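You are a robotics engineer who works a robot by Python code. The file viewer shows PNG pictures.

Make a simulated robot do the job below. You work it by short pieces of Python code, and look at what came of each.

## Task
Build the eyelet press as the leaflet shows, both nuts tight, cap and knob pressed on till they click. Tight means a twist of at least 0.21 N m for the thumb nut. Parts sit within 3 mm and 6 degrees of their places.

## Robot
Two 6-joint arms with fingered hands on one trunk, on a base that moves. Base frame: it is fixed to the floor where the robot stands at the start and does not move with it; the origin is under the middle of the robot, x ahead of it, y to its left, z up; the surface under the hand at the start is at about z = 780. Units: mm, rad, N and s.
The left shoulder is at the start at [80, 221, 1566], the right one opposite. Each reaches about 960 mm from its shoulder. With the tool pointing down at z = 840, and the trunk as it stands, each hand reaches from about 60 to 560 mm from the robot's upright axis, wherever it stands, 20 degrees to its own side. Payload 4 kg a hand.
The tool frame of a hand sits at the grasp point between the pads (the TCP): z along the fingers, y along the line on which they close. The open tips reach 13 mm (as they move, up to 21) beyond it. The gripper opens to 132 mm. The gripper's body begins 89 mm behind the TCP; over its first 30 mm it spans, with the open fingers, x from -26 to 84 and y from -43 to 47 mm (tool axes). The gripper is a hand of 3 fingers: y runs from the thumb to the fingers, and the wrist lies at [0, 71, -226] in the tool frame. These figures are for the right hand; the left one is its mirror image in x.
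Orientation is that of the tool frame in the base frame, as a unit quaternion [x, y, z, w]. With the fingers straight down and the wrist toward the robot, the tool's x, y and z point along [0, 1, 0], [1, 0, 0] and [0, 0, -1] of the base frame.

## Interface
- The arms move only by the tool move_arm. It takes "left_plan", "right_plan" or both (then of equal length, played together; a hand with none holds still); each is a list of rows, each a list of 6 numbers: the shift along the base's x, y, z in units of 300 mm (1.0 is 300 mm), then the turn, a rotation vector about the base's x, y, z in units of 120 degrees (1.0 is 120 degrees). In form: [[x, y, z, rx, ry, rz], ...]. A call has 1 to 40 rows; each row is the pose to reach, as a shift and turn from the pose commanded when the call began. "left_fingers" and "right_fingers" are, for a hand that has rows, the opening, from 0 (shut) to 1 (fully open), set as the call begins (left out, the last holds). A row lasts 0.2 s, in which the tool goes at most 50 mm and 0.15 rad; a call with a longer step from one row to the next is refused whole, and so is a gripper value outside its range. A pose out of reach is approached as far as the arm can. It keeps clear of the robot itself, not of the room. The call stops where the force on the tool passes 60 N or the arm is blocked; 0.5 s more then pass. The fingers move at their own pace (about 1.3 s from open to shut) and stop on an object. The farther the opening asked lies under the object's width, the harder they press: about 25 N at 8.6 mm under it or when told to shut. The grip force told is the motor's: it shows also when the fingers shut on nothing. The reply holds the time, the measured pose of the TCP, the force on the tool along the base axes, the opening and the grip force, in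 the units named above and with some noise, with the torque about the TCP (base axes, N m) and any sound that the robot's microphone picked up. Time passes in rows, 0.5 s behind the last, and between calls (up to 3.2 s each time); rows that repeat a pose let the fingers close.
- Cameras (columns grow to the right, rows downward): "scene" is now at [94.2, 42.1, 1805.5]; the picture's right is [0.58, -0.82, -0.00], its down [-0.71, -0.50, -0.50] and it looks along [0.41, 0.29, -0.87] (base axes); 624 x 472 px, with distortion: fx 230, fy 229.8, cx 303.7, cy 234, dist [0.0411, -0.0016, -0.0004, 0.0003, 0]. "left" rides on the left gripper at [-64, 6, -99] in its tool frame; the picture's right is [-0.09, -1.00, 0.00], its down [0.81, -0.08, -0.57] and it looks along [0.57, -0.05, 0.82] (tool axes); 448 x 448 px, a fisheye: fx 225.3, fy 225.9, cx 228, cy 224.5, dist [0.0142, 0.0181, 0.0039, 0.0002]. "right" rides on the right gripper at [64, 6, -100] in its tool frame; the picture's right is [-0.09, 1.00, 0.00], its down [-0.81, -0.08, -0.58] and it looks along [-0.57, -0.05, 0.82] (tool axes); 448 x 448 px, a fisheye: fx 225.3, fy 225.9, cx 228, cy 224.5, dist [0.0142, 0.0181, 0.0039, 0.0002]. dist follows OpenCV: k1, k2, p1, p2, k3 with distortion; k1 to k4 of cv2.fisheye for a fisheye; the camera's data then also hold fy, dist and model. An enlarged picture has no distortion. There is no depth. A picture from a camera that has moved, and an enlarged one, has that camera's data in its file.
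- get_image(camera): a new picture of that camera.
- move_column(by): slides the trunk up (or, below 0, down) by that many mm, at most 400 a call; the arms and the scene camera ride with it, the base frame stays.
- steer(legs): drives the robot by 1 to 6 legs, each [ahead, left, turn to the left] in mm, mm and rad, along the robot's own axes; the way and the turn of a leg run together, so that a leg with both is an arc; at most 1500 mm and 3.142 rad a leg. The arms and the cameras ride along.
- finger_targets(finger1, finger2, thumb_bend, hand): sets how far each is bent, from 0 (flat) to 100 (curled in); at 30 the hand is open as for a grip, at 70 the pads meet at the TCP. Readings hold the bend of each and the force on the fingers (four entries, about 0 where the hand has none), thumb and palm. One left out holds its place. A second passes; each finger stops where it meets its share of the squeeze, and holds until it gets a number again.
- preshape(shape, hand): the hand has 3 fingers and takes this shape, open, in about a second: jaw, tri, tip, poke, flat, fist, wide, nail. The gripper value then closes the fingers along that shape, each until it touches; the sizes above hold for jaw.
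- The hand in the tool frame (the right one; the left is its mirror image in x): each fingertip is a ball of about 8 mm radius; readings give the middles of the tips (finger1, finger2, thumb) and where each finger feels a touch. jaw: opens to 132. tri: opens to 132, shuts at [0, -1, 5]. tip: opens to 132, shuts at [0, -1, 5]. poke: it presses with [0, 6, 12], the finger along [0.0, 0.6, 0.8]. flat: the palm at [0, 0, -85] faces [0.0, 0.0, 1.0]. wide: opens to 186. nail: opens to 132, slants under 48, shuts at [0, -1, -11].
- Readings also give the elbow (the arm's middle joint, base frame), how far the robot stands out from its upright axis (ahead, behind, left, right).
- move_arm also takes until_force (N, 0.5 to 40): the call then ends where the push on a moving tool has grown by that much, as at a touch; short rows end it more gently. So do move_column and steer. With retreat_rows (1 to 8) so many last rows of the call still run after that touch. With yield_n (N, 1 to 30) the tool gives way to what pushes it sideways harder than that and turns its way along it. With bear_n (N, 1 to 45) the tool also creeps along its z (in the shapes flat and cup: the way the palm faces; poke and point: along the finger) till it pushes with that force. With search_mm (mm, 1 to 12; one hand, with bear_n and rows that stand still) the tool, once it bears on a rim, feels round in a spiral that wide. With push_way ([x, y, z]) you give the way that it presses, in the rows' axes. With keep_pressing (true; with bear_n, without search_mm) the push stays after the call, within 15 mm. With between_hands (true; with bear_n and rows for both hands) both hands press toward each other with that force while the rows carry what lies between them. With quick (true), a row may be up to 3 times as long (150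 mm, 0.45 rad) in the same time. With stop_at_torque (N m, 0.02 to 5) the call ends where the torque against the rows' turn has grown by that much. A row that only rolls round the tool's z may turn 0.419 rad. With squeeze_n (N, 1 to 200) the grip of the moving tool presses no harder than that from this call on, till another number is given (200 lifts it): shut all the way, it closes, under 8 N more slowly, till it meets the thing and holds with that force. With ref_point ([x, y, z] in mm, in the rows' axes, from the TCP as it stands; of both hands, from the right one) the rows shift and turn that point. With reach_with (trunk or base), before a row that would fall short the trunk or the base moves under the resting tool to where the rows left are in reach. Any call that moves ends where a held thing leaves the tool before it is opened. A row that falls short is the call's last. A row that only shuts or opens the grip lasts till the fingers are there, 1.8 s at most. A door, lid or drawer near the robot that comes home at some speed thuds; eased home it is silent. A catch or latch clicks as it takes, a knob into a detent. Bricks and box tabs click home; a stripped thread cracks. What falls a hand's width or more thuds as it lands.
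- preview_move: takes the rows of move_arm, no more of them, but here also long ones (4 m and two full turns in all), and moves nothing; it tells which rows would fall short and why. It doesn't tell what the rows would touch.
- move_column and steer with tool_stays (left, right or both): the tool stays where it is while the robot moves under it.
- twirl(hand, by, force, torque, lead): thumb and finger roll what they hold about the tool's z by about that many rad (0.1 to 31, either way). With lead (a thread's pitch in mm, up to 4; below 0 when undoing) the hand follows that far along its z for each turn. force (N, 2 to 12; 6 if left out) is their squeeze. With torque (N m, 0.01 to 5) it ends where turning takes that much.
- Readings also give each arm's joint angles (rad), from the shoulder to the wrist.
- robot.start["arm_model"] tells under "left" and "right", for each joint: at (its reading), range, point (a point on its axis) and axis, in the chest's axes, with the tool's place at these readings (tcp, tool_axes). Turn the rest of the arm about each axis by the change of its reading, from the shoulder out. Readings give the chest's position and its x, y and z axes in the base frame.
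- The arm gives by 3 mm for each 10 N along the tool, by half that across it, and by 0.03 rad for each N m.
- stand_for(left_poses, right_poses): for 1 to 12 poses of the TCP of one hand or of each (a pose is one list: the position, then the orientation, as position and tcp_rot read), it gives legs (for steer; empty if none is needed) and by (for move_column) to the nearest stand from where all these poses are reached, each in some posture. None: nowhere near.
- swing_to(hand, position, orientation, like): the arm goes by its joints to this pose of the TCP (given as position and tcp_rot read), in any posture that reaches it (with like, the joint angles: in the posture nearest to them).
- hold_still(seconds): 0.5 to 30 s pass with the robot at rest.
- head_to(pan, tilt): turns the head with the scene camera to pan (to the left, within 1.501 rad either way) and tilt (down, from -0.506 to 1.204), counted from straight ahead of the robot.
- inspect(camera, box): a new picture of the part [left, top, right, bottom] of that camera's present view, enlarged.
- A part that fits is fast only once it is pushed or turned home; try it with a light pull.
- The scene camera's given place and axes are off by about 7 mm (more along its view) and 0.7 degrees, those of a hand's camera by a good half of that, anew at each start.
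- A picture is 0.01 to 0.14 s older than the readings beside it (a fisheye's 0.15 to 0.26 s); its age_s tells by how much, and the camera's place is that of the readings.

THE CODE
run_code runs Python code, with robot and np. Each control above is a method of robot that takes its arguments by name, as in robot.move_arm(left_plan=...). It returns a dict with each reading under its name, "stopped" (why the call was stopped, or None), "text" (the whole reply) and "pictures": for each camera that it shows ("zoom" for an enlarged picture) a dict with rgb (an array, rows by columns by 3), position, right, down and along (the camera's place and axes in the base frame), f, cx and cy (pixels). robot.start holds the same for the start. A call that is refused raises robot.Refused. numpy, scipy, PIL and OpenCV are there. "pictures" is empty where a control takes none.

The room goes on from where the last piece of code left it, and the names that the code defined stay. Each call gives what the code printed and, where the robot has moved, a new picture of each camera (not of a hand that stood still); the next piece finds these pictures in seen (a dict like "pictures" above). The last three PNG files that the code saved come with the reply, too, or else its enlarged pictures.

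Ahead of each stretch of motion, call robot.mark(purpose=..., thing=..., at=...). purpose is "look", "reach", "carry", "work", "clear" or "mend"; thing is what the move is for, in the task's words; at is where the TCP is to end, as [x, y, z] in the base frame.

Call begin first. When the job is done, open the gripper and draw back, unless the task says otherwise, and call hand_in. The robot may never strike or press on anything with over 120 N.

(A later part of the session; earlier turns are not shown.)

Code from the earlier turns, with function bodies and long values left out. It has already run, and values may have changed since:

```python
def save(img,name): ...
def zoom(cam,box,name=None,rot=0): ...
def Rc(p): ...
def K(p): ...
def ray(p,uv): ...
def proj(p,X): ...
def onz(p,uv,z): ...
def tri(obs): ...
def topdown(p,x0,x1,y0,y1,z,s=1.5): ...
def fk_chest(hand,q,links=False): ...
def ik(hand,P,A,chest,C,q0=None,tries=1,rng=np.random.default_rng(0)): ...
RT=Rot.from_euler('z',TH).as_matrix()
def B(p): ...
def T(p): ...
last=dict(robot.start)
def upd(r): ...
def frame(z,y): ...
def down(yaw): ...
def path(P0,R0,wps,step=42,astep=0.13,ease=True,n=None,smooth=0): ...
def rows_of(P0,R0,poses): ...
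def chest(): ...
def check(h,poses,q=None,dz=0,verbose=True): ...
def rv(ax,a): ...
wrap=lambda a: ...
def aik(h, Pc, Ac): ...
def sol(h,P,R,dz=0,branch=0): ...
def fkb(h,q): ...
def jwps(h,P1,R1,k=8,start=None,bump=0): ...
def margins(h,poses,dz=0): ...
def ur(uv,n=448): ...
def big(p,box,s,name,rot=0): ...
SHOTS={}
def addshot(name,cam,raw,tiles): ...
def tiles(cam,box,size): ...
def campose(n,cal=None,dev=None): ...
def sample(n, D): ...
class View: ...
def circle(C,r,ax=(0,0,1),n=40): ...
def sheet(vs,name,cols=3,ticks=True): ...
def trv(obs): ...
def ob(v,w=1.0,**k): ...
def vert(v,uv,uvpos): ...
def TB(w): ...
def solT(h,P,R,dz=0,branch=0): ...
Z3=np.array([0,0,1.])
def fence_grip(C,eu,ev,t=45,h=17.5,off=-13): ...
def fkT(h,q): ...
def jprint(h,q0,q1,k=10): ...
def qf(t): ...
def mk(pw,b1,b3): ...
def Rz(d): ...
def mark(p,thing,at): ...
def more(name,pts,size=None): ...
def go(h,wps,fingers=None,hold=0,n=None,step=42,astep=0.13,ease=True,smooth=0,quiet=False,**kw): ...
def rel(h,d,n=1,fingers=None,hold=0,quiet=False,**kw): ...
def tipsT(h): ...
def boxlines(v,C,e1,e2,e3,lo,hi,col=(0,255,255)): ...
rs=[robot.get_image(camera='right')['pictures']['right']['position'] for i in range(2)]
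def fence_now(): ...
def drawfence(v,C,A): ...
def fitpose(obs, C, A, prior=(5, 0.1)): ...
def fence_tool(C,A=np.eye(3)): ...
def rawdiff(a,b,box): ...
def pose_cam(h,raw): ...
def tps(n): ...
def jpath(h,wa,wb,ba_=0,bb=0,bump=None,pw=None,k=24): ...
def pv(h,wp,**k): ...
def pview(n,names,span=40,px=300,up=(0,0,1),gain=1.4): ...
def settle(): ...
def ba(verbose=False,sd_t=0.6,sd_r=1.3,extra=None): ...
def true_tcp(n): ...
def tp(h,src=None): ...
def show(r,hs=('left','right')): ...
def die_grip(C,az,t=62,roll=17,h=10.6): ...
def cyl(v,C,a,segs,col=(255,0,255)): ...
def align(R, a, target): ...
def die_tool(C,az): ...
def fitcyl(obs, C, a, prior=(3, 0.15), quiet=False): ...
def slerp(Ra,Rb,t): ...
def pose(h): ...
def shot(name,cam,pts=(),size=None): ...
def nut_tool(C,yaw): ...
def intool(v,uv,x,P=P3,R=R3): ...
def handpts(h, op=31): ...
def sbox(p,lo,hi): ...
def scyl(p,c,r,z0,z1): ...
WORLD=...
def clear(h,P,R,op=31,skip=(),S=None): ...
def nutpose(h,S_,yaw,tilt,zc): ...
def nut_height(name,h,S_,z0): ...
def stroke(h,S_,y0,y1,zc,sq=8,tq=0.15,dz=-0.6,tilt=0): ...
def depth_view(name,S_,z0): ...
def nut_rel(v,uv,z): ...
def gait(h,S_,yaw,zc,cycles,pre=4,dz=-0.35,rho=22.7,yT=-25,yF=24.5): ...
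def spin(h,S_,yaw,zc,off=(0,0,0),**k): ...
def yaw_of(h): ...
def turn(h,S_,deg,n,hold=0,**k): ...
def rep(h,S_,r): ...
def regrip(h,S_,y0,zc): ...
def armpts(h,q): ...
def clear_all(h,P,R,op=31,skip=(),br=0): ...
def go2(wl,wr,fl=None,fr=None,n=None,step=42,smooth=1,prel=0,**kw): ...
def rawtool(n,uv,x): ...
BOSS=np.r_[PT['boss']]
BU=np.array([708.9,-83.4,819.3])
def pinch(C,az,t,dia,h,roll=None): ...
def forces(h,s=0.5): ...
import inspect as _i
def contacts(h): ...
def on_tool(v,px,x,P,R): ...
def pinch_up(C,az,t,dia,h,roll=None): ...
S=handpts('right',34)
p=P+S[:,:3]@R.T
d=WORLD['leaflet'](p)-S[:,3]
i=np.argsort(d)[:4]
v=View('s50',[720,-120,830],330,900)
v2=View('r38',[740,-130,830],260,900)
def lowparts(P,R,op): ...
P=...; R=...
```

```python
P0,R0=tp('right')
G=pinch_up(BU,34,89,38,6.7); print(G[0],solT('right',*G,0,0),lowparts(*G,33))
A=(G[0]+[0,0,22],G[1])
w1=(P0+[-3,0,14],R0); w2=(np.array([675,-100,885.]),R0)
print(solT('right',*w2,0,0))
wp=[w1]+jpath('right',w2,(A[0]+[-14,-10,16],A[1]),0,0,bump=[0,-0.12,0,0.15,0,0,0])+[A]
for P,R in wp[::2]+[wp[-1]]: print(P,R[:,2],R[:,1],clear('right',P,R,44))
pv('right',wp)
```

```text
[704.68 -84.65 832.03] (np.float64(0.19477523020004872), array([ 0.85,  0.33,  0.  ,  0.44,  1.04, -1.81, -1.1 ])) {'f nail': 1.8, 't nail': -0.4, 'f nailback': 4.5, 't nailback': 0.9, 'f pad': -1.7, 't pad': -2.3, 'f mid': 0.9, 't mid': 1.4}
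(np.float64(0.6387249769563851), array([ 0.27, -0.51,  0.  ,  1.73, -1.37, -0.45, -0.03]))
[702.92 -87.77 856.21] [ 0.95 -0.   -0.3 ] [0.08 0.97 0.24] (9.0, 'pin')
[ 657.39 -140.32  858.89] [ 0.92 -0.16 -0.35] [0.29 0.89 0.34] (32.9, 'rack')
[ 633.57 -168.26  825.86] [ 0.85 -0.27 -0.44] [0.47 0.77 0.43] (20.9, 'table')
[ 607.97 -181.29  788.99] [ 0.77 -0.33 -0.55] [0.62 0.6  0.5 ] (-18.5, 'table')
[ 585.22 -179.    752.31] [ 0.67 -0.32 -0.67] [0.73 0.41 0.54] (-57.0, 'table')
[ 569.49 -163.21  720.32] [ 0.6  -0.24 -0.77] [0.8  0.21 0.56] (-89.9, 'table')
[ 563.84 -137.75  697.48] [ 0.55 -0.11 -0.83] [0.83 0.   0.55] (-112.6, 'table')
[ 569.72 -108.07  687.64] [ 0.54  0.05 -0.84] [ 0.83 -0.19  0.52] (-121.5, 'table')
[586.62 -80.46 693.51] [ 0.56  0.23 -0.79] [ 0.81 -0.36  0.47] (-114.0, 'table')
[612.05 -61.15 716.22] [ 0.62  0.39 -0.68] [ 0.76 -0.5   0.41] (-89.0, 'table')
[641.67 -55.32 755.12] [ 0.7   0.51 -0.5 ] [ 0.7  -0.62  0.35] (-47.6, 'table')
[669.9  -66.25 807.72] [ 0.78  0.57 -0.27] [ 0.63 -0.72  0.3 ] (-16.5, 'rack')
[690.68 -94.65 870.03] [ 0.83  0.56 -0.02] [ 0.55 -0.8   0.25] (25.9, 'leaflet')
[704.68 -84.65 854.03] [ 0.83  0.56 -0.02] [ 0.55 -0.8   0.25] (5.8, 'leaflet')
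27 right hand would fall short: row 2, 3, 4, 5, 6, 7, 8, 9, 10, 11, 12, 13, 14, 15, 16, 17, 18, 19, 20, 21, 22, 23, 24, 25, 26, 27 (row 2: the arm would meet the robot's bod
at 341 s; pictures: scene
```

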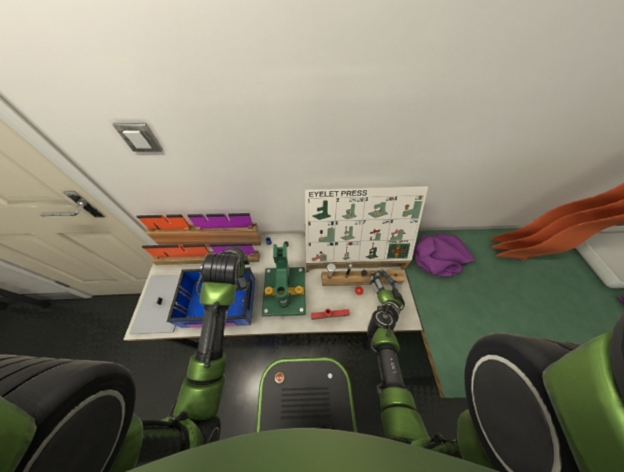

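```python
def Rflat(az,t,phi):
    a=np.radians(az); t=np.radians(t); f=np.array([np.cos(a),np.sin(a),0]); p=np.array([-np.sin(a),np.cos(a),0])
    return frame(f*np.sin(t)-Z3*np.cos(t),p)@rv([0,0,1],np.radians(phi))
print(np.abs(Rflat(34,89,180-14.4)-G[1]).max(),np.abs(Rflat(0,72.5,14.8)-R0).max())
wp=[(P0+[-1,-1,7],R0),(np.array([703,-92,858.]),Rflat(3,71,18)),(np.array([698,-98,872.]),Rflat(8,70,45)),(np.array([696,-98,878.]),Rflat(16,73,85)),(np.array([696,-95,876.]),Rflat(25,80,125)),(np.array([700,-88,866.]),Rflat(32,87,158)),A]
for P,R in wp: print(P,solT('right',P,R,0,0),clear_all('right',P,R,44))
pv('right',wp)
```

```text
0.0002896605484551118 0.003593853988917206
[704.92 -88.77 849.21] (np.float64(0.7475698623919803), array([ 0.17, -0.4 ,  0.  ,  1.56, -1.49, -0.53,  0.15])) (9.1, 'pin')
[703. -92. 858.] (np.float64(0.7276523685990305), array([ 0.25, -0.42,  0.  ,  1.63, -1.27, -0.42, -0.1 ])) (14.1, 'pin')
[698. -98. 872.] (np.float64(0.7245816478855539), array([ 0.43, -0.43,  0.  ,  1.77, -0.15, -0.54, -0.96])) (19.1, 'rack')
[696. -98. 878.] (np.float64(0.820122032060179), array([ 0.68, -0.33,  0.  ,  1.75,  0.49, -1.07, -1.16])) (14.3, 'rack')
[696. -95. 876.] (np.float64(0.43780903974721475), array([ 0.84, -0.13,  0.  ,  1.46,  0.84, -1.57, -1.05])) (18.6, 'rack')
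[700. -88. 866.] (np.float64(0.14051017029181634), array([ 0.87,  0.09,  0.  ,  0.99,  1.06, -1.87, -0.91])) (18.4, 'leaflet')
[704.68 -84.65 854.03] (np.float64(0.11453700636882669), array([ 0.85,  0.21,  0.  ,  0.72,  1.08, -1.89, -0.95])) (5.8, 'leaflet')
23 right hand would fall short: row 3, 4, 5, 6, 7, 8, 9, 10, 11, 12, 13, 14, 15, 16, 17, 18, 19, 20, 21, 22, 23 (row 3: the arm would meet the robot's body; short by 5.0 mm
at 341 s; pictures: scene
```

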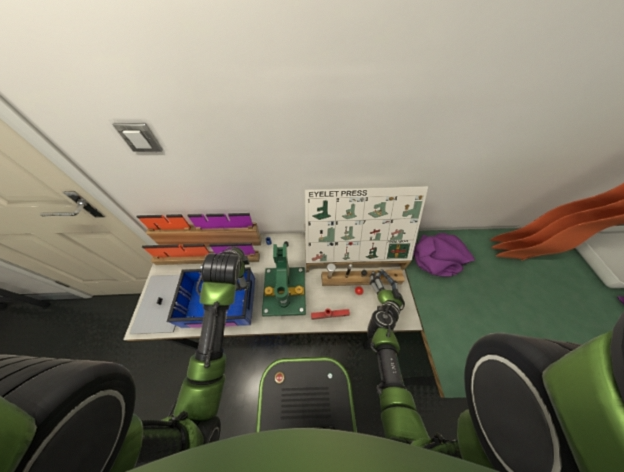

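```python
def elby(q): return -222-np.sin(q[0])*380*np.sin(q[1]+0.12)
print(elby(last['right_joint angles']))
for phi in (16,30,50,75,100,125,150):
    best=[]
    for az in (0,10,20,30,40):
        for t in (45,55,65,75,85):
            for Pv,Pz in ((-90,856),(-100,872),(-115,875),(-135,880)):
                P=np.array([703,Pv,Pz],float); R=Rflat(az,t,phi); m,q=solT('right',P,R,0,0)
                if q is None or m<0.15: continue
                c=clear('right',P,R,44)[0]
                if elby(q)<-205 and c>9: best.append((az,t,Pv,round(elby(q)),round(c),round(q[4],1),round(q[5],1)))
    print(phi,best[:14],len(best))
```

```text
-205.83550466539143
16 [(0, 45, -90, -211, 11, np.float64(-0.7), np.float64(-1.0)), (0, 45, -100, -207, 23, np.float64(-0.7), np.float64(-1.0)), (0, 55, -90, -207, 11, np.float64(-0.9), np.float64(-0.8))] 3
30 [(0, 45, -90, -211, 12, np.float64(-0.6), np.float64(-1.1)), (0, 45, -100, -208, 21, np.float64(-0.6), np.float64(-1.1)), (0, 55, -90, -205, 13, np.float64(-0.7), np.float64(-0.9)), (40, 45, -135, -206, 24, np.float64(0.2), np.float64(-0.9)), (40, 75, -135, -210, 18, np.float64(1.1), np.float64(-0.9))] 5
50 [(0, 45, -100, -208, 21, np.float64(-0.4), np.float64(-1.3)), (0, 45, -115, -206, 24, np.float64(-0.4), np.float64(-1.3)), (30, 45, -135, -208, 33, np.float64(-0.0), np.float64(-1.2)), (40, 45, -100, -208, 25, np.float64(0.0), np.float64(-1.1)), (40, 45, -115, -211, 27, np.float64(0.1), np.float64(-1.2)), (40, 45, -135, -217, 29, np.float64(0.1), np.float64(-1.2)), (40, 55, -115, -206, 23, np.float64(0.3), np.float64(-1.1)), (40, 55, -135, -212, 26, np.float64(0.3), np.float64(-1.1)), (40, 65, -135, -212, 23, np.float64(0.6), np.float64(-1.0)), (40, 75, -115, -208, 9, np.float64(0.8), np.float64(-1.0)), (40, 75, -135, -217, 19, np.float64(0.8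), np.float64(-1.0)), (40, 85, -135, -228, 11, np.float64(1.1), np.float64(-1.0))] 12
75 [(0, 45, -100, -208, 20, np.float64(-0.1), np.float64(-1.5)), (0, 45, -115, -208, 23, np.float64(-0.1), np.float64(-1.5)), (0, 45, -135, -209, 27, np.float64(-0.1), np.float64(-1.5)), (10, 45, -100, -208, 20, np.float64(-0.1), np.float64(-1.5)), (10, 45, -115, -209, 23, np.float64(-0.1), np.float64(-1.5)), (10, 45, -135, -211, 28, np.float64(-0.1), np.float64(-1.5)), (20, 45, -100, -210, 20, np.float64(-0.0), np.float64(-1.5)), (20, 45, -115, -212, 23, np.float64(-0.0), np.float64(-1.5)), (20, 45, -135, -216, 28, np.float64(-0.0), np.float64(-1.5)), (30, 45, -100, -215, 20, np.float64(-0.0), np.float64(-1.5)), (30, 45, -115, -218, 23, np.float64(0.0), np.float64(-1.5)), (30, 45, -135, -223, 28, np.float64(0.0), np.float64(-1.5)), (30, 55, -100, -205, 17, np.float64(0.2), np.float64(-1.3)), (30, 55, -115, -209, 20, np.float64(0.2), np.float64(-1.3))] 25
100 [(0, 45, -100, -209, 20, np.float64(0.1), np.float64(-1.6)), (0, 45, -115, -211, 23, np.float64(0.1), np.float64(-1.6)), (0, 45, -135, -214, 27, np.float64(0.1), np.float64(-1.6)), (10, 45, -100, -213, 19, np.float64(0.1), np.float64(-1.6)), (10, 45, -115, -216, 22, np.float64(0.1), np.float64(-1.7)), (10, 45, -135, -220, 25, np.float64(0.1), np.float64(-1.7)), (10, 55, -135, -206, 25, np.float64(0.3), np.float64(-1.5)), (20, 45, -100, -219, 18, np.float64(0.1), np.float64(-1.7)), (20, 45, -115, -223, 20, np.float64(0.1), np.float64(-1.7)), (20, 45, -135, -229, 24, np.float64(0.1), np.float64(-1.7)), (20, 55, -100, -208, 17, np.float64(0.3), np.float64(-1.5)), (20, 55, -115, -212, 20, np.float64(0.3), np.float64(-1.5)), (20, 55, -135, -218, 25, np.float64(0.3), np.float64(-1.6)), (20, 65, -135, -210, 20, np.float64(0.5), np.float64(-1.4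))] 35
125 [(0, 45, -100, -209, 21, np.float64(0.4), np.float64(-1.7)), (0, 45, -115, -212, 24, np.float64(0.4), np.float64(-1.7)), (0, 45, -135, -217, 27, np.float64(0.4), np.float64(-1.7)), (10, 45, -100, -218, 19, np.float64(0.4), np.float64(-1.7)), (10, 45, -115, -222, 21, np.float64(0.4), np.float64(-1.8)), (10, 45, -135, -228, 24, np.float64(0.4), np.float64(-1.8)), (10, 55, -115, -209, 24, np.float64(0.5), np.float64(-1.6)), (10, 55, -135, -216, 27, np.float64(0.5), np.float64(-1.7)), (10, 65, -135, -206, 26, np.float64(0.6), np.float64(-1.5)), (20, 45, -100, -228, 16, np.float64(0.4), np.float64(-1.8)), (20, 45, -115, -233, 18, np.float64(0.4), np.float64(-1.8)), (20, 55, -100, -219, 19, np.float64(0.5), np.float64(-1.7)), (20, 55, -115, -224, 21, np.float64(0.5), np.float64(-1.7)), (20, 55, -135, -233, 24, np.float64(0.5), np.float64(-1.8))] 44
150 [(0, 45, -90, -205, 14, np.float64(0.7), np.float64(-1.6)), (0, 45, -100, -206, 21, np.float64(0.7), np.float64(-1.6)), (0, 45, -115, -210, 23, np.float64(0.7), np.float64(-1.7)), (0, 45, -135, -217, 27, np.float64(0.7), np.float64(-1.7)), (10, 45, -90, -217, 12, np.float64(0.7), np.float64(-1.7)), (10, 45, -100, -219, 19, np.float64(0.7), np.float64(-1.8)), (10, 45, -115, -225, 21, np.float64(0.7), np.float64(-1.8)), (10, 45, -135, -233, 25, np.float64(0.7), np.float64(-1.8)), (10, 55, -90, -207, 13, np.float64(0.8), np.float64(-1.6)), (10, 55, -100, -208, 23, np.float64(0.8), np.float64(-1.7)), (10, 55, -115, -214, 25, np.float64(0.8), np.float64(-1.7)), (10, 55, -135, -223, 27, np.float64(0.8), np.float64(-1.7)), (10, 65, -115, -208, 26, np.float64(0.9), np.float64(-1.6)), (10, 65, -135, -217, 28, np.float64(0.9), np.float64(-1.7))] 41
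at 341 s; pictures: none, as the robot has not moved
```

```python
A=(G[0]+[-3,-2,20],G[1])
wp=[(P0+[0,0,7],Rflat(0,68,15)),(np.array([705,-90,858.]),Rflat(0,52,20)),(np.array([706,-97,870.]),Rflat(5,43,50)),(np.array([705,-102,873.]),Rflat(20,48,95)),(np.array([703,-98,871.]),Rflat(28,64,135)),(np.array([701,-90,862.]),Rflat(33,81,160)),A]
ps=path(*pose('right'),[TB(w) for w in wp])
for P,R in ps[::2]:
    q=solT('right',T(P),RT.T@R,0,0)[1]; print(T(P),clear_all('right',T(P),RT.T@R,44),round(elby(q)))
ok=pv('right',wp)
```

```text
[705.92 -87.77 847.96] (7.7, 'pin') -205
[705.2  -89.52 856.12] (9.6, 'pin') -207
[705.37 -92.57 862.41] (16.1, 'leaflet') -207
[705.86 -96.04 868.35] (16.7, 'leaflet') -208
[705.72 -98.39 870.83] (18.4, 'leaflet') -208
[ 705.34 -100.32  871.99] (19.4, 'leaflet') -211
[ 704.91 -101.82  872.91] (19.6, 'rack') -216
[ 704.2 -100.4  872.2] (18.5, 'leaflet') -222
[703.49 -98.98 871.49] (17.3, 'leaflet') -229
[702.7  -96.8  869.65] (16.2, 'leaflet') -240
[701.74 -92.97 865.35] (16.0, 'leaflet') -261
[701.22 -88.93 858.83] (12.3, 'leaflet') -289
[701.68 -86.65 852.03] (7.4, 'leaflet') -317
25 every row is in reach
at 341 s; pictures: scene
```

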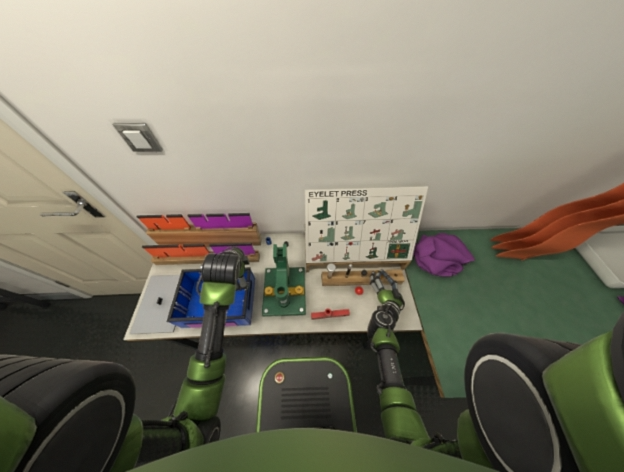

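```python
mark('mend','brass bush',A[0])
r=go('right',wp,fingers=44/132,hold=1)
settle()
shot('r50','right',[BU+[0,0,9],BU+[-14,20,9],BU+[14,-20,9]])
v=View('r50',BU+[0,0,12],130,900); cyl(v,BU,Z3,[(0.5,19),(10,19),(10,7.75)])
for t in tipsT('right'): v.cross(t)
sheet([v],'a.png',1); print(tipsT('right'))
```

```text
t 347.0 stopped None
right T [701.81 -86.65 850.44] (read [701.52 -86.18 850.  ] ) y [ 0.54 -0.8   0.25] z [ 0.83  0.56 -0.01] F [ 0.08  0.82 -0.1 ] M [ 0.02  0.02 -0.02] open 43.6 grip 0.1 ff [0.0, 0.0, 0.0, 0.0, 0.0, 0.0] touch None q [ 0.87  0.21  0.    0.72  1.06 -1.9  -0.97]
[[ 720.53 -105.52  869.05]
 [ 724.73 -111.14  846.59]
 [ 688.29  -58.69  841.78]]
at 347 s; pictures: scene, right, a.png
```

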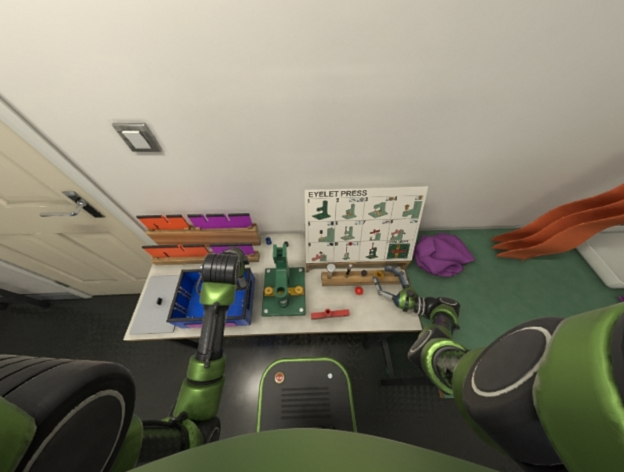

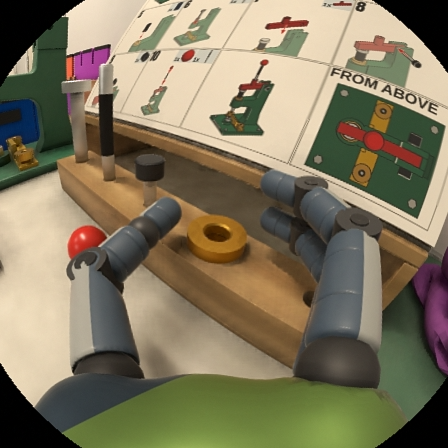

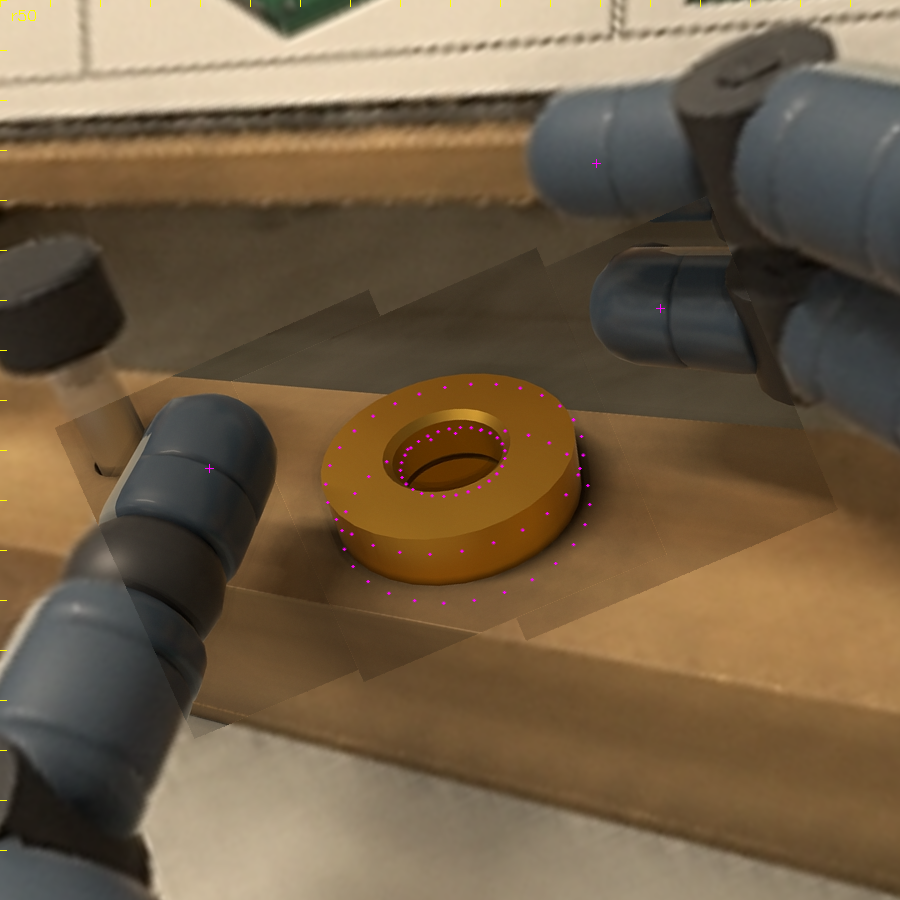

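```python
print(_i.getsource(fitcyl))
obs=[('c',v,(9,19),p,1) for p in [(321,472),(490,374),(410,539),(400,391),(555,395),(500,516),(345,520)]]+[('c',v,(0,19),p,1.5) for p in [(430,585),(520,562),(370,570)]]
print(fitcyl(obs,BU+[0,0,1],Z3,None) if False else '')
from scipy.optimize import least_squares
def fitC(obs,C0,a=Z3,free=None):
    a=np.array(a,float); e1=np.cross(a,[1,0,0] if abs(a[0])<.9 else [0,1,0]); e1/=np.linalg.norm(e1); e2=np.cross(a,e1); th=np.linspace(0,2*np.pi,720)
    def res(x):
        o=[]
        for k,vv,(z,r),p,s in obs:
            pts=x[:3]+a*z+r*(np.outer(np.cos(th),e1)+np.outer(np.sin(th),e2)); uv=np.array([vv.pr(X) for X in pts[::6]])
            d=np.linalg.norm(uv-p,axis=1); i=np.argmin(d); t=uv[(i+1)%len(uv)]-uv[i-1]; t/=np.linalg.norm(t); w=np.array(p)-uv[i]; o.append((t[0]*w[1]-t[1]*w[0])/s)
        return o
    r=least_squares(res,np.array(C0,float),diff_step=1e-4); return r.x,np.round(r.fun,1)
Cb,rs=fitC(obs,BU+[0,0,2]); print(Cb,rs)
v=View('r50',BU+[0,0,12],130,900); cyl(v,Cb,Z3,[(0,19),(9,19),(9,9.3)]); sheet([v],'a.png',1)
```

```text
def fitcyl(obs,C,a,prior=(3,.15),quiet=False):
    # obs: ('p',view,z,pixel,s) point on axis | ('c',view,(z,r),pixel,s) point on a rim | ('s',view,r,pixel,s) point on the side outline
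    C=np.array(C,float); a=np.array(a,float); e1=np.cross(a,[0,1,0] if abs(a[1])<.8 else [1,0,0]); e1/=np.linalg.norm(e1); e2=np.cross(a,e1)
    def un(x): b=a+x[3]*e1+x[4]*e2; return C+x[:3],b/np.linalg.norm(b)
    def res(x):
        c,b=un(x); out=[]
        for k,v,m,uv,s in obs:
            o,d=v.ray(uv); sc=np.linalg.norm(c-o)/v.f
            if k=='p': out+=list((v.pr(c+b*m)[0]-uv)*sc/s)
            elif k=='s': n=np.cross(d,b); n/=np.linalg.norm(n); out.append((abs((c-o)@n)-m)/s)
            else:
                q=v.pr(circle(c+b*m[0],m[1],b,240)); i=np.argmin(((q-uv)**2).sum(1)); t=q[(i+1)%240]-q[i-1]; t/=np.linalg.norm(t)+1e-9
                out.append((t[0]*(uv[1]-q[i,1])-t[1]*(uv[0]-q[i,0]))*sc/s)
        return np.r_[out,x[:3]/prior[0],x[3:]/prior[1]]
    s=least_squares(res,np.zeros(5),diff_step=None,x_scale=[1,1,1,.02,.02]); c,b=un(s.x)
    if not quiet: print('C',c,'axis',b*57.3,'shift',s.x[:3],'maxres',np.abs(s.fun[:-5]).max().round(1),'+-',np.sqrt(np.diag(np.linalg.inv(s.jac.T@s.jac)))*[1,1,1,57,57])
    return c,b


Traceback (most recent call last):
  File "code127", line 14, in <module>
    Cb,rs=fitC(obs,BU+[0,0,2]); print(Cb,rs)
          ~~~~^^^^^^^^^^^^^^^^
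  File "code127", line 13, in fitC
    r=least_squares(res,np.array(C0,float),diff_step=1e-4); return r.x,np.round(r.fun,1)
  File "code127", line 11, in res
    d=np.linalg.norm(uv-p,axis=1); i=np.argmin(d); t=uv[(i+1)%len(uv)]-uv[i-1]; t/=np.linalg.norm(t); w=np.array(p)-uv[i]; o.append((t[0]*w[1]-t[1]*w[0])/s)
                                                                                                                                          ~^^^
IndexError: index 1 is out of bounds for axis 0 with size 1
at 347 s; pictures: none, as the robot has not moved
```

```python
obs=[('c',v,(9,19),p,.2) for p in [(321,472),(490,374),(410,539),(400,391),(555,395),(500,519),(345,521)]]+[('c',v,(0,19),p,.3) for p in [(430,585),(520,562),(370,570)]]+[('s',v,19,(579,465),.2)]
Cb,ab=fitcyl(obs,BU+[0,0,2],Z3,prior=(4,.01))
v=View('r50',BU+[0,0,12],130,900); cyl(v,Cb,Z3,[(0,19),(9,19),(9,9.3)]); sheet([v],'a.png',1)
```

```text
C [710.94 -81.7  820.67] axis [ 0.09  0.93 57.29] shift [ 2.04  1.7  -0.63] maxres 1.0 +- [0.5  0.3  0.45 0.4  0.42]
at 347 s; pictures: a.png
```

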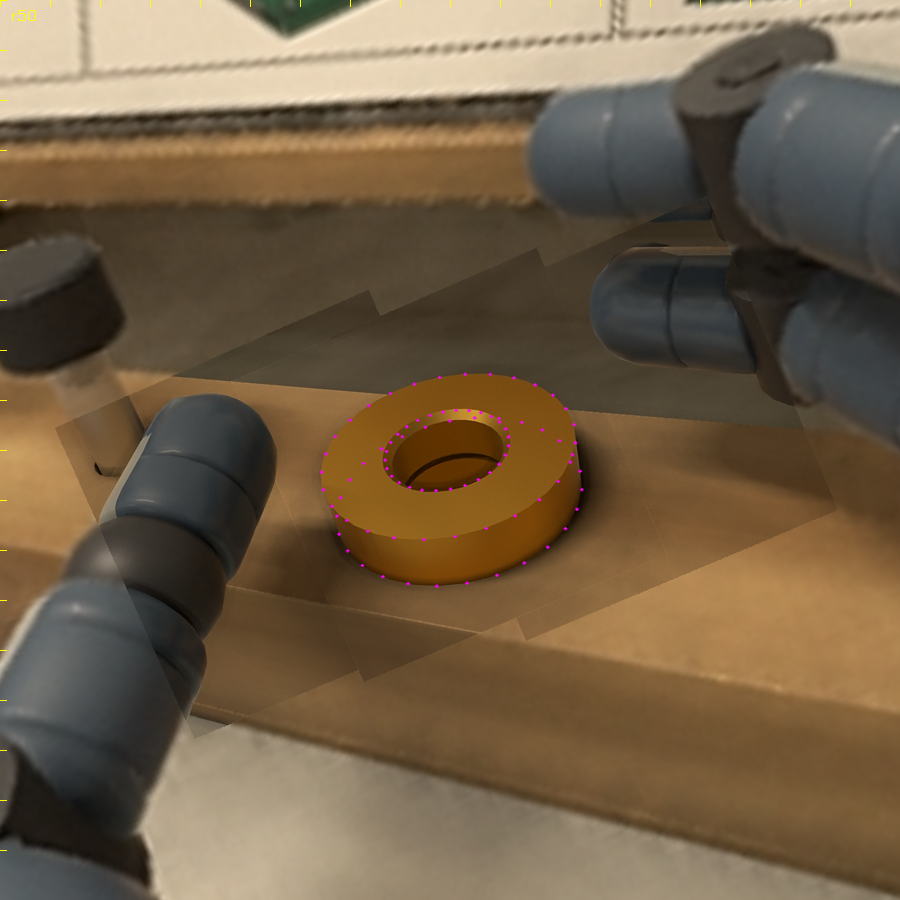

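```python
G=pinch_up(Cb,34,89,38,10.0,13.2)
mark('reach','brass bush',G[0]-[0,0,3.5])
r=go('right',[(G[0]+[0,0,6],G[1]),G],fingers=39/132,n=5,hold=2)
r=rel('right',[0,0,-7],n=7,until_force=9)
forces('right'); contacts('right'); print(tipsT('right'),last['right_fingertips'],last['right_touch'])
```

```text
t 348.9 stopped None
right T [705.99 -83.29 836.81] (read [705.8  -83.67 836.6 ] ) y [ 0.55 -0.8   0.23] z [ 0.83  0.56 -0.02] F [-1.32  0.47 -0.1 ] M [ 0.01 -0.   -0.02] open 39.2 grip 0.0 ff [0.1, 0.1, 0.0, 0.1, 0.1, 0.1] touch None q [ 0.85  0.27  0.    0.56  1.06 -1.86 -1.02]
t 350.7 stopped stopped in row 7 (right hand): the force on the tool changed by as much as was asked; the commanded pose now lies on the row's line, as far along as the tool got
right T [705.16 -83.34 835.03] (read [705.18 -83.02 835.  ] ) y [ 0.55 -0.8   0.22] z [ 0.83  0.56 -0.02] F [-1.96  0.16  5.4 ] M [0.1  0.17 0.08] open 38.4 grip 0.1 ff [0.0, 0.0, 0.1, 0.1, 4.3, 0.0] touch [None, None, [-6.8, -34.0, -2.6]] q [ 0.85  0.29  0.    0.52  1.05 -1.85 -1.04]
F [-1.58 -0.35  3.72] [0.0, 0.0, 0.0, 0.0, 4.2, 0.1] 38.8 0.0 [705.14 -83.32 835.12]
  contact [684.95 -58.83 820.85] n [-0.7  -0.08 -0.71]
[[ 723.85 -100.17  853.24]
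 [ 726.09 -105.07  830.06]
 [ 692.76  -57.98  828.86]] [[12.3, 27.9, 5.7], [-11.5, 27.9, 5.2], [0.2, -28.6, 4.1]] [None, None, [-6.9, -34.0, -2.7]]
at 351 s; pictures: scene, right
```

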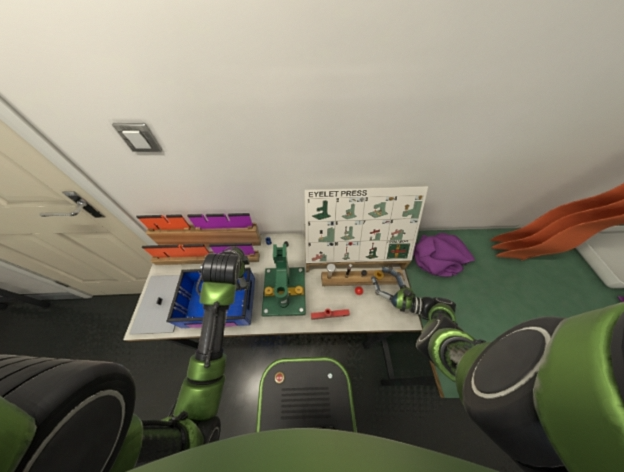

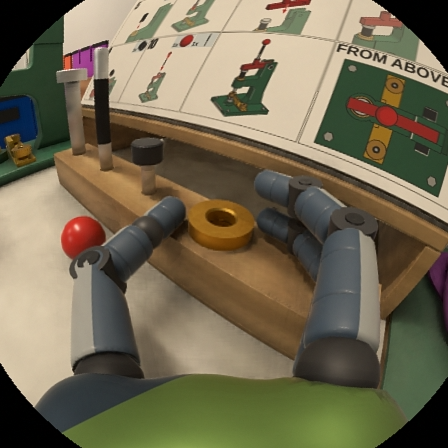

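```python
P,R=tp('right'); G=pinch_up(Cb,34,86,38,7.6,13.6); print(G[0],P)
mark('reach','brass bush',G[0])
r=go('right',[G],fingers=0,n=2,hold=5,squeeze_n=36); contacts('right'); print(tipsT('right'),r['right_fingertips'],r['right_bend'])
forces('right',1.0); contacts('right'); print(tipsT('right'),last['right_fingertips'],last['right_bend'])
```

```text
[707.03 -82.84 834.54] [705.14 -83.32 835.12]
t 353.2 stopped None
right T [707.24 -80.78 834.25] (read [707.77 -79.91 834.4 ] ) y [ 0.56 -0.8   0.23] z [ 0.83  0.56 -0.07] F [-2.39  4.03  1.9 ] M [ 0.05  0.02 -0.05] open 24.0 grip 24.8 ff [0.0, 12.6, 0.0, 0.0, 18.7, 0.0] touch [None, [-9.4, 21.7, 5.3], [-1.9, -16.7, 1.7]] q [ 0.84  0.22  0.    0.69  1.05 -1.85 -0.94]
  contact [724.41 -97.3  829.83] n [-0.53  0.79  0.3 ]
  contact [699.47 -66.97 828.38] n [ 0.49 -0.85 -0.18]
[[ 701.14  -73.85  844.59]
 [ 727.21 -101.46  828.26]
 [ 697.07  -62.76  829.24]] [[12.1, -6.5, -1.9], [-12.1, 26.2, 5.4], [0.1, -21.2, 2.0]] [77.0, 59.0, 61.0]
F [-2.91  4.65  2.51] [0.0, 14.5, 0.0, 0.0, 21.3, 0.0] 22.8 25.2 [707.06 -80.36 834.17]
  contact [723.84 -97.04 828.96] n [-0.61  0.78  0.14]
  contact [700.01 -68.14 829.33] n [ 0.29 -0.96  0.05]
[[ 698.62  -71.81  843.52]
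 [ 726.98 -101.09  828.22]
 [ 698.39  -62.71  829.03]] [[11.7, -9.3, -2.9], [-12.1, 26.2, 5.4], [-0.2, -20.1, 3.0]] [79.0, 59.0, 61.0]
at 354 s; pictures: scene, right
```

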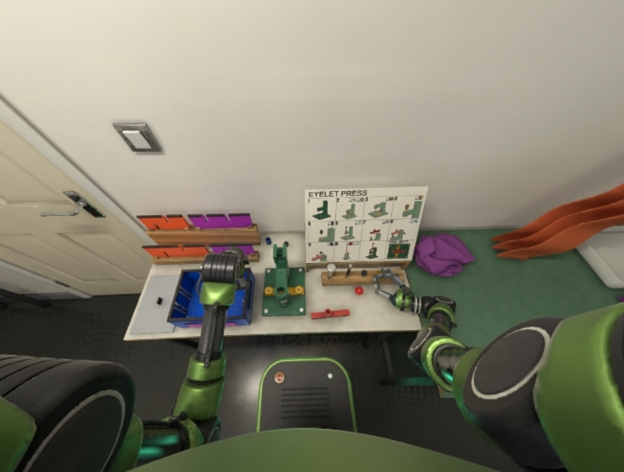

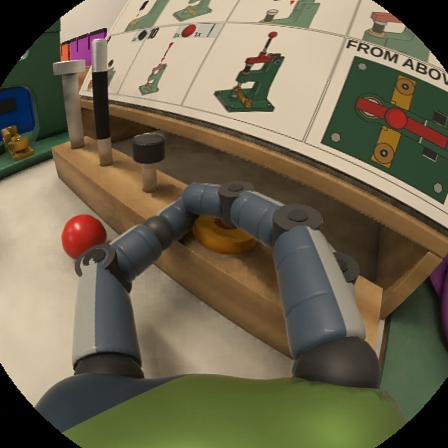

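```python
def st(h='right'):
    r=last; print('F',T(r.get(h+'_mean force',r[h+'_force'])),'ff',r[h+'_finger forces'],'grip',r[h+'_finger_force'],'open',r[h+'_opening'],'TCP',tp(h)[0],'tips',r[h+'_fingertips']); print('  tipsT',tipsT(h).round(1).tolist()); contacts(h)
r=rel('right',[0,0,0],n=1,hold=3,fingers=0,squeeze_n=6,quiet=True); st()
r=rel('right',[0,0,-6],n=4,hold=3,quiet=True); print(r['stopped']); st()
```

```text
F [-2.4   2.48  2.67] ff [0.0, 4.5, 0.1, 0.0, 9.2, 0.0] grip 6.2 open 22.9 TCP [707.68 -82.27 834.64] tips [[12.7, 0.9, 2.7], [-11.2, 25.0, 4.7], [-0.3, -23.0, 3.1]]
  tipsT [[709.5, -78.5, 847.0], [726.3, -102.2, 829.3], [697.5, -62.3, 828.7]]
  contact [723.08 -97.55 828.44] n [-0.56  0.81 -0.15]
  contact [696.65 -65.57 825.87] n [-0.18 -0.74 -0.65]
None
F [-3.06  3.04 19.59] ff [0.0, 4.5, 0.0, 0.1, 24.5, 0.0] grip 5.7 open 22.9 TCP [707.29 -82.38 832.74] tips [[11.9, 2.1, 3.5], [-11.2, 25.0, 4.7], [-0.3, -23.0, 3.1]]
  tipsT [[710.5, -79.4, 844.6], [725.9, -102.3, 827.3], [697.1, -62.3, 827.0]]
  contact [723.83 -98.29 825.28] n [-0.43  0.81 -0.41]
  contact [690.99 -65.12 822.51] n [-0.76 -0.34 -0.55]
at 357 s; pictures: scene
```

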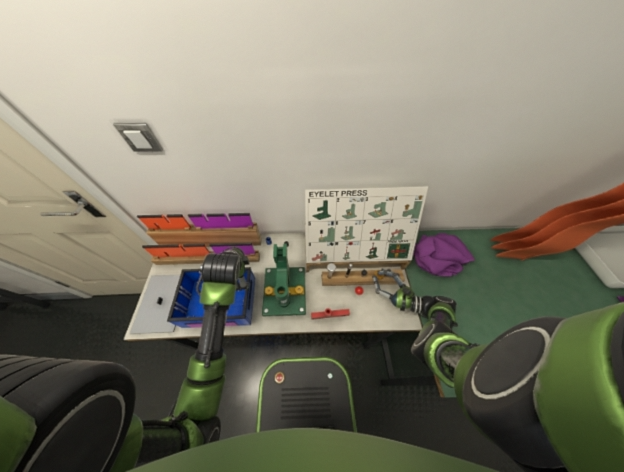

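```python
pdir=np.array([-np.sin(np.radians(34)),np.cos(np.radians(34)),0]); fdir=np.array([np.cos(np.radians(34)),np.sin(np.radians(34)),0])
mark('carry','brass bush',tp('right')[0]+[0,0,50])
r=rel('right',[0,0,0],n=1,hold=3,fingers=0,squeeze_n=30,quiet=True); st()
r=rel('right',pdir*4+[0,0,5],n=3,hold=2,quiet=True); print(r['stopped']); st()
F=T(r['right_mean force']); print('p',F@pdir,'f',F@fdir,'z',F[2])
```

```text
F [-4.24  6.3  20.57] ff [0.1, 15.1, 0.0, 0.0, 37.3, 0.1] grip 24.9 open 22.5 TCP [706.86 -79.87 832.43] tips [[12.4, -10.1, -3.2], [-12.0, 26.3, 5.5], [-0.2, -20.0, 1.9]]
  tipsT [[697.7, -70.8, 842.4], [726.9, -100.5, 826.4], [697.3, -62.9, 827.5]]
  contact [724.33 -96.94 826.94] n [-0.59  0.8   0.11]
  contact [694.09 -66.47 825.03] n [-0.59 -0.66 -0.46]
None
F [-1.71  2.79  4.67] ff [0.0, 16.2, 0.0, 0.1, 25.2, 0.0] grip 25.2 open 22.5 TCP [706.81 -77.91 833.2 ] tips [[12.4, -10.1, -3.2], [-12.6, 28.3, 5.2], [-0.1, -19.6, 1.1]]
  tipsT [[697.7, -68.7, 843.1], [727.7, -100.6, 827.2], [696.9, -61.7, 828.5]]
  contact [724.1  -96.   827.88] n [-0.61  0.78  0.12]
  contact [698.85 -65.99 827.79] n [ 0.41 -0.9  -0.14]
p 3.267180395628256 f 0.14398702171513555 z 4.670000000000001
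at 359 s; pictures: scene, right
```

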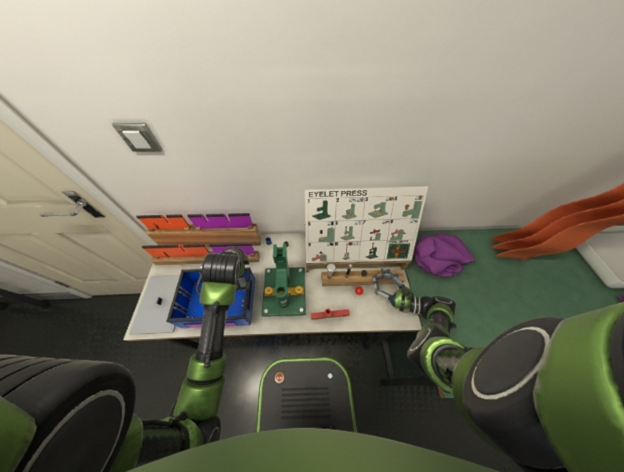

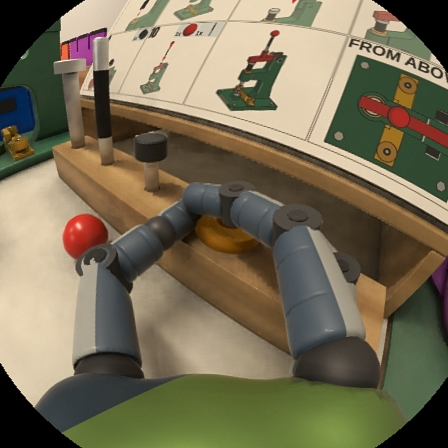

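```python
def stp(): 
    st(); F=T(last['right_mean force']); print('p',round(F@pdir,2),'f',round(F@fdir,2),'z',F[2])
r=rel('right',pdir*3.5+[0,0,3],n=2,hold=2,quiet=True); print(r['stopped']); stp()
shot('r51','right',[Cb+[-14,-10,3]])
v=View('r51',Cb+[0,0,6],90,800,gain=1.4); cyl(v,Cb,Z3,[(0,19),(9,19)])
for t in tipsT('right'): v.cross(t)
sheet([v],'a.png',1)
```

```text
None
F [-0.16 -0.29 -0.78] ff [0.0, 8.6, 0.0, 0.0, 7.6, 0.0] grip 11.4 open 21.7 TCP [703.98 -76.96 835.1 ] tips [[13.1, -4.0, 1.0], [-11.9, 28.2, 5.8], [-0.2, -18.7, 2.4]]
  tipsT [[701.6, -70.1, 846.8], [725.3, -99.1, 829.8], [695.6, -60.8, 830.3]]
  contact [722.45 -94.37 830.34] n [-0.52  0.85  0.09]
  contact [699.44 -65.14 829.4 ] n [ 0.65 -0.75 -0.15]
p -0.16 f -0.29 z -0.7800000000000002
at 360 s; pictures: scene, a.png
```

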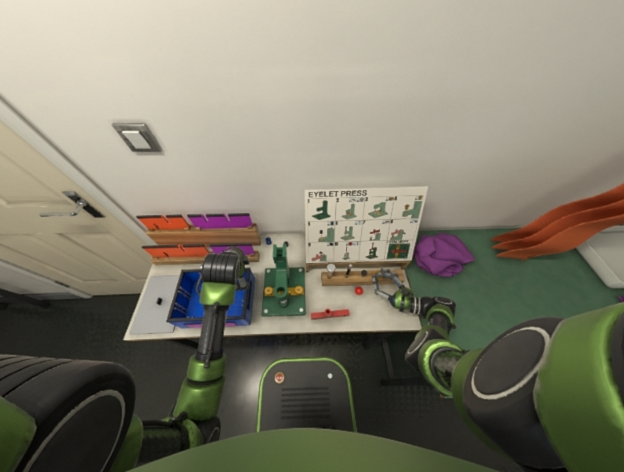

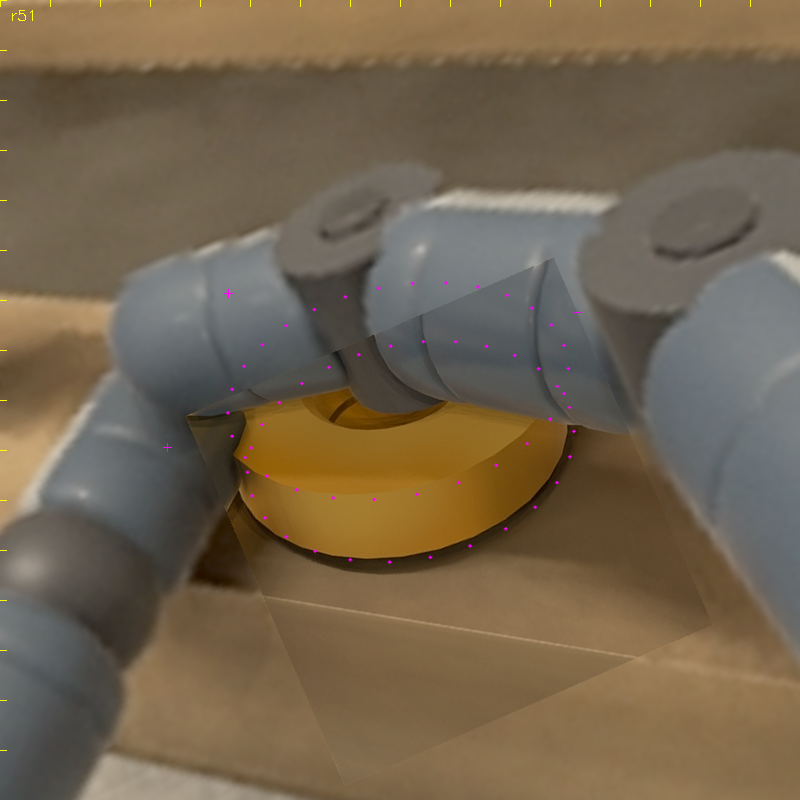

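```python
r=rel('right',[0,0,4],n=4,hold=2,quiet=True,yield_n=1); print(r['stopped']); stp()
shot('r52','right',[Cb+[-14,-10,5]])
v=View('r52',Cb+[0,0,9],90,800,gain=1.4); cyl(v,Cb,Z3,[(0,19),(9,19)])
sheet([v],'a.png',1)
```

```text
None
F [-0.17 -0.74 -1.49] ff [0.0, 8.0, 0.0, 0.0, 8.0, 0.1] grip 11.2 open 21.6 TCP [703.69 -77.07 838.28] tips [[11.9, -3.6, 1.5], [-11.9, 28.2, 5.8], [-0.2, -18.7, 2.4]]
  tipsT [[702.1, -70.6, 848.8], [725.0, -99.2, 833.0], [695.3, -60.9, 833.5]]
  contact [722.68 -94.71 833.19] n [-0.47  0.88  0.04]
  contact [697.93 -65.29 833.62] n [ 0.51 -0.86  0.03]
p -0.52 f -0.55 z -1.4900000000000002
at 362 s; pictures: scene, right, a.png
```

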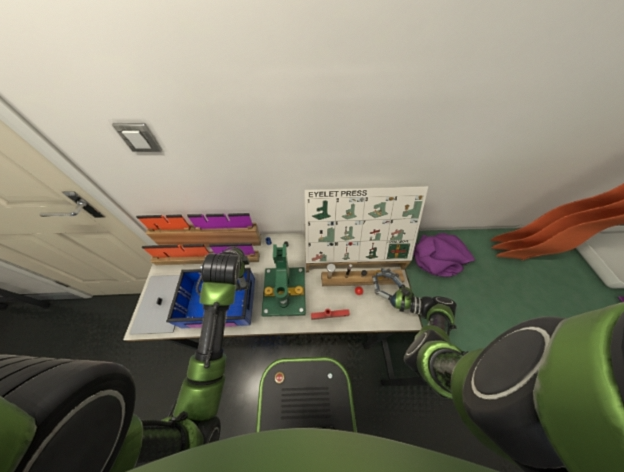

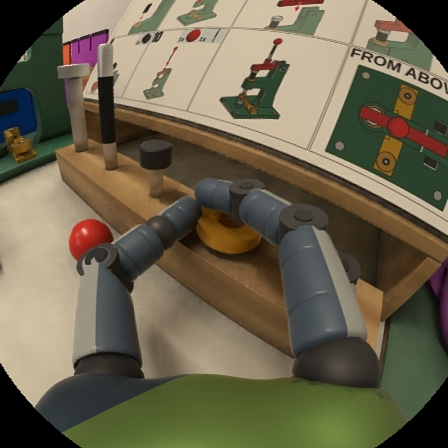

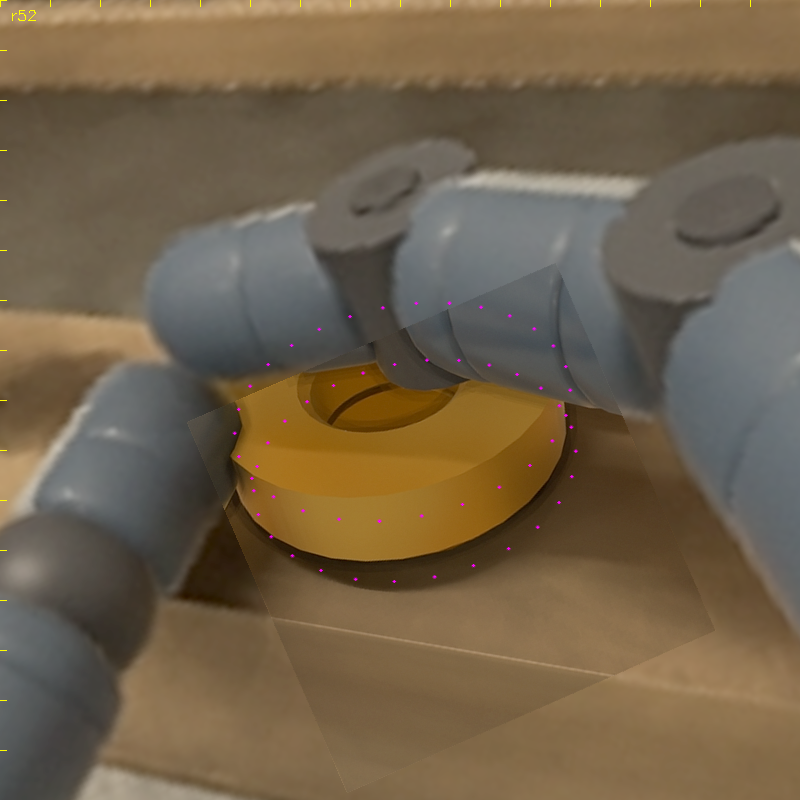

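```python
r=rel('right',[0,0,12],n=8,hold=2,quiet=True,yield_n=1); print(r['stopped']); stp()
def bushview(name,dz=None):
    P,R=tp('right'); C=P+R@CBt
    shot(name,'right',[C+[-14,-10,0]]); v=View(name,C+[0,0,0],100,800,gain=1.4); cyl(v,C,Z3,[(0,19),(9,19)]); return v,C
P,R=tp('right',SHOTS['r52']['st']); CBt=R.T@(np.array([710.2,-80.5,825.3])-P); print(CBt)
v,C=bushview('r53'); P2,R2=tp('right',SHOTS['r52']['st']); v0=View('r52',P2+R2@CBt,100,800,gain=1.4); cyl(v0,P2+R2@CBt,Z3,[(0,19),(9,19)])
sheet([v0,v],'a.png',2)
```

```text
None
F [-0.42 -0.21 -1.55] ff [0.1, 17.0, 0.0, 0.1, 19.1, 0.0] grip 24.2 open 21.7 TCP [703.58 -77.06 850.03] tips [[11.8, -9.3, -2.1], [-11.1, 29.0, 6.2], [-0.4, -17.2, 1.0]]
  tipsT [[695.8, -68.0, 859.4], [725.6, -99.4, 845.7], [694.9, -62.9, 845.5]]
  contact [723.84 -96.17 845.92] n [-0.48  0.87  0.06]
  contact [699.13 -67.68 847.3 ] n [ 0.63 -0.72  0.27]
p 0.06 f -0.47 z -1.5500000000000005
[-13.74   3.54   4.61]
at 364 s; pictures: scene, right, a.png
```

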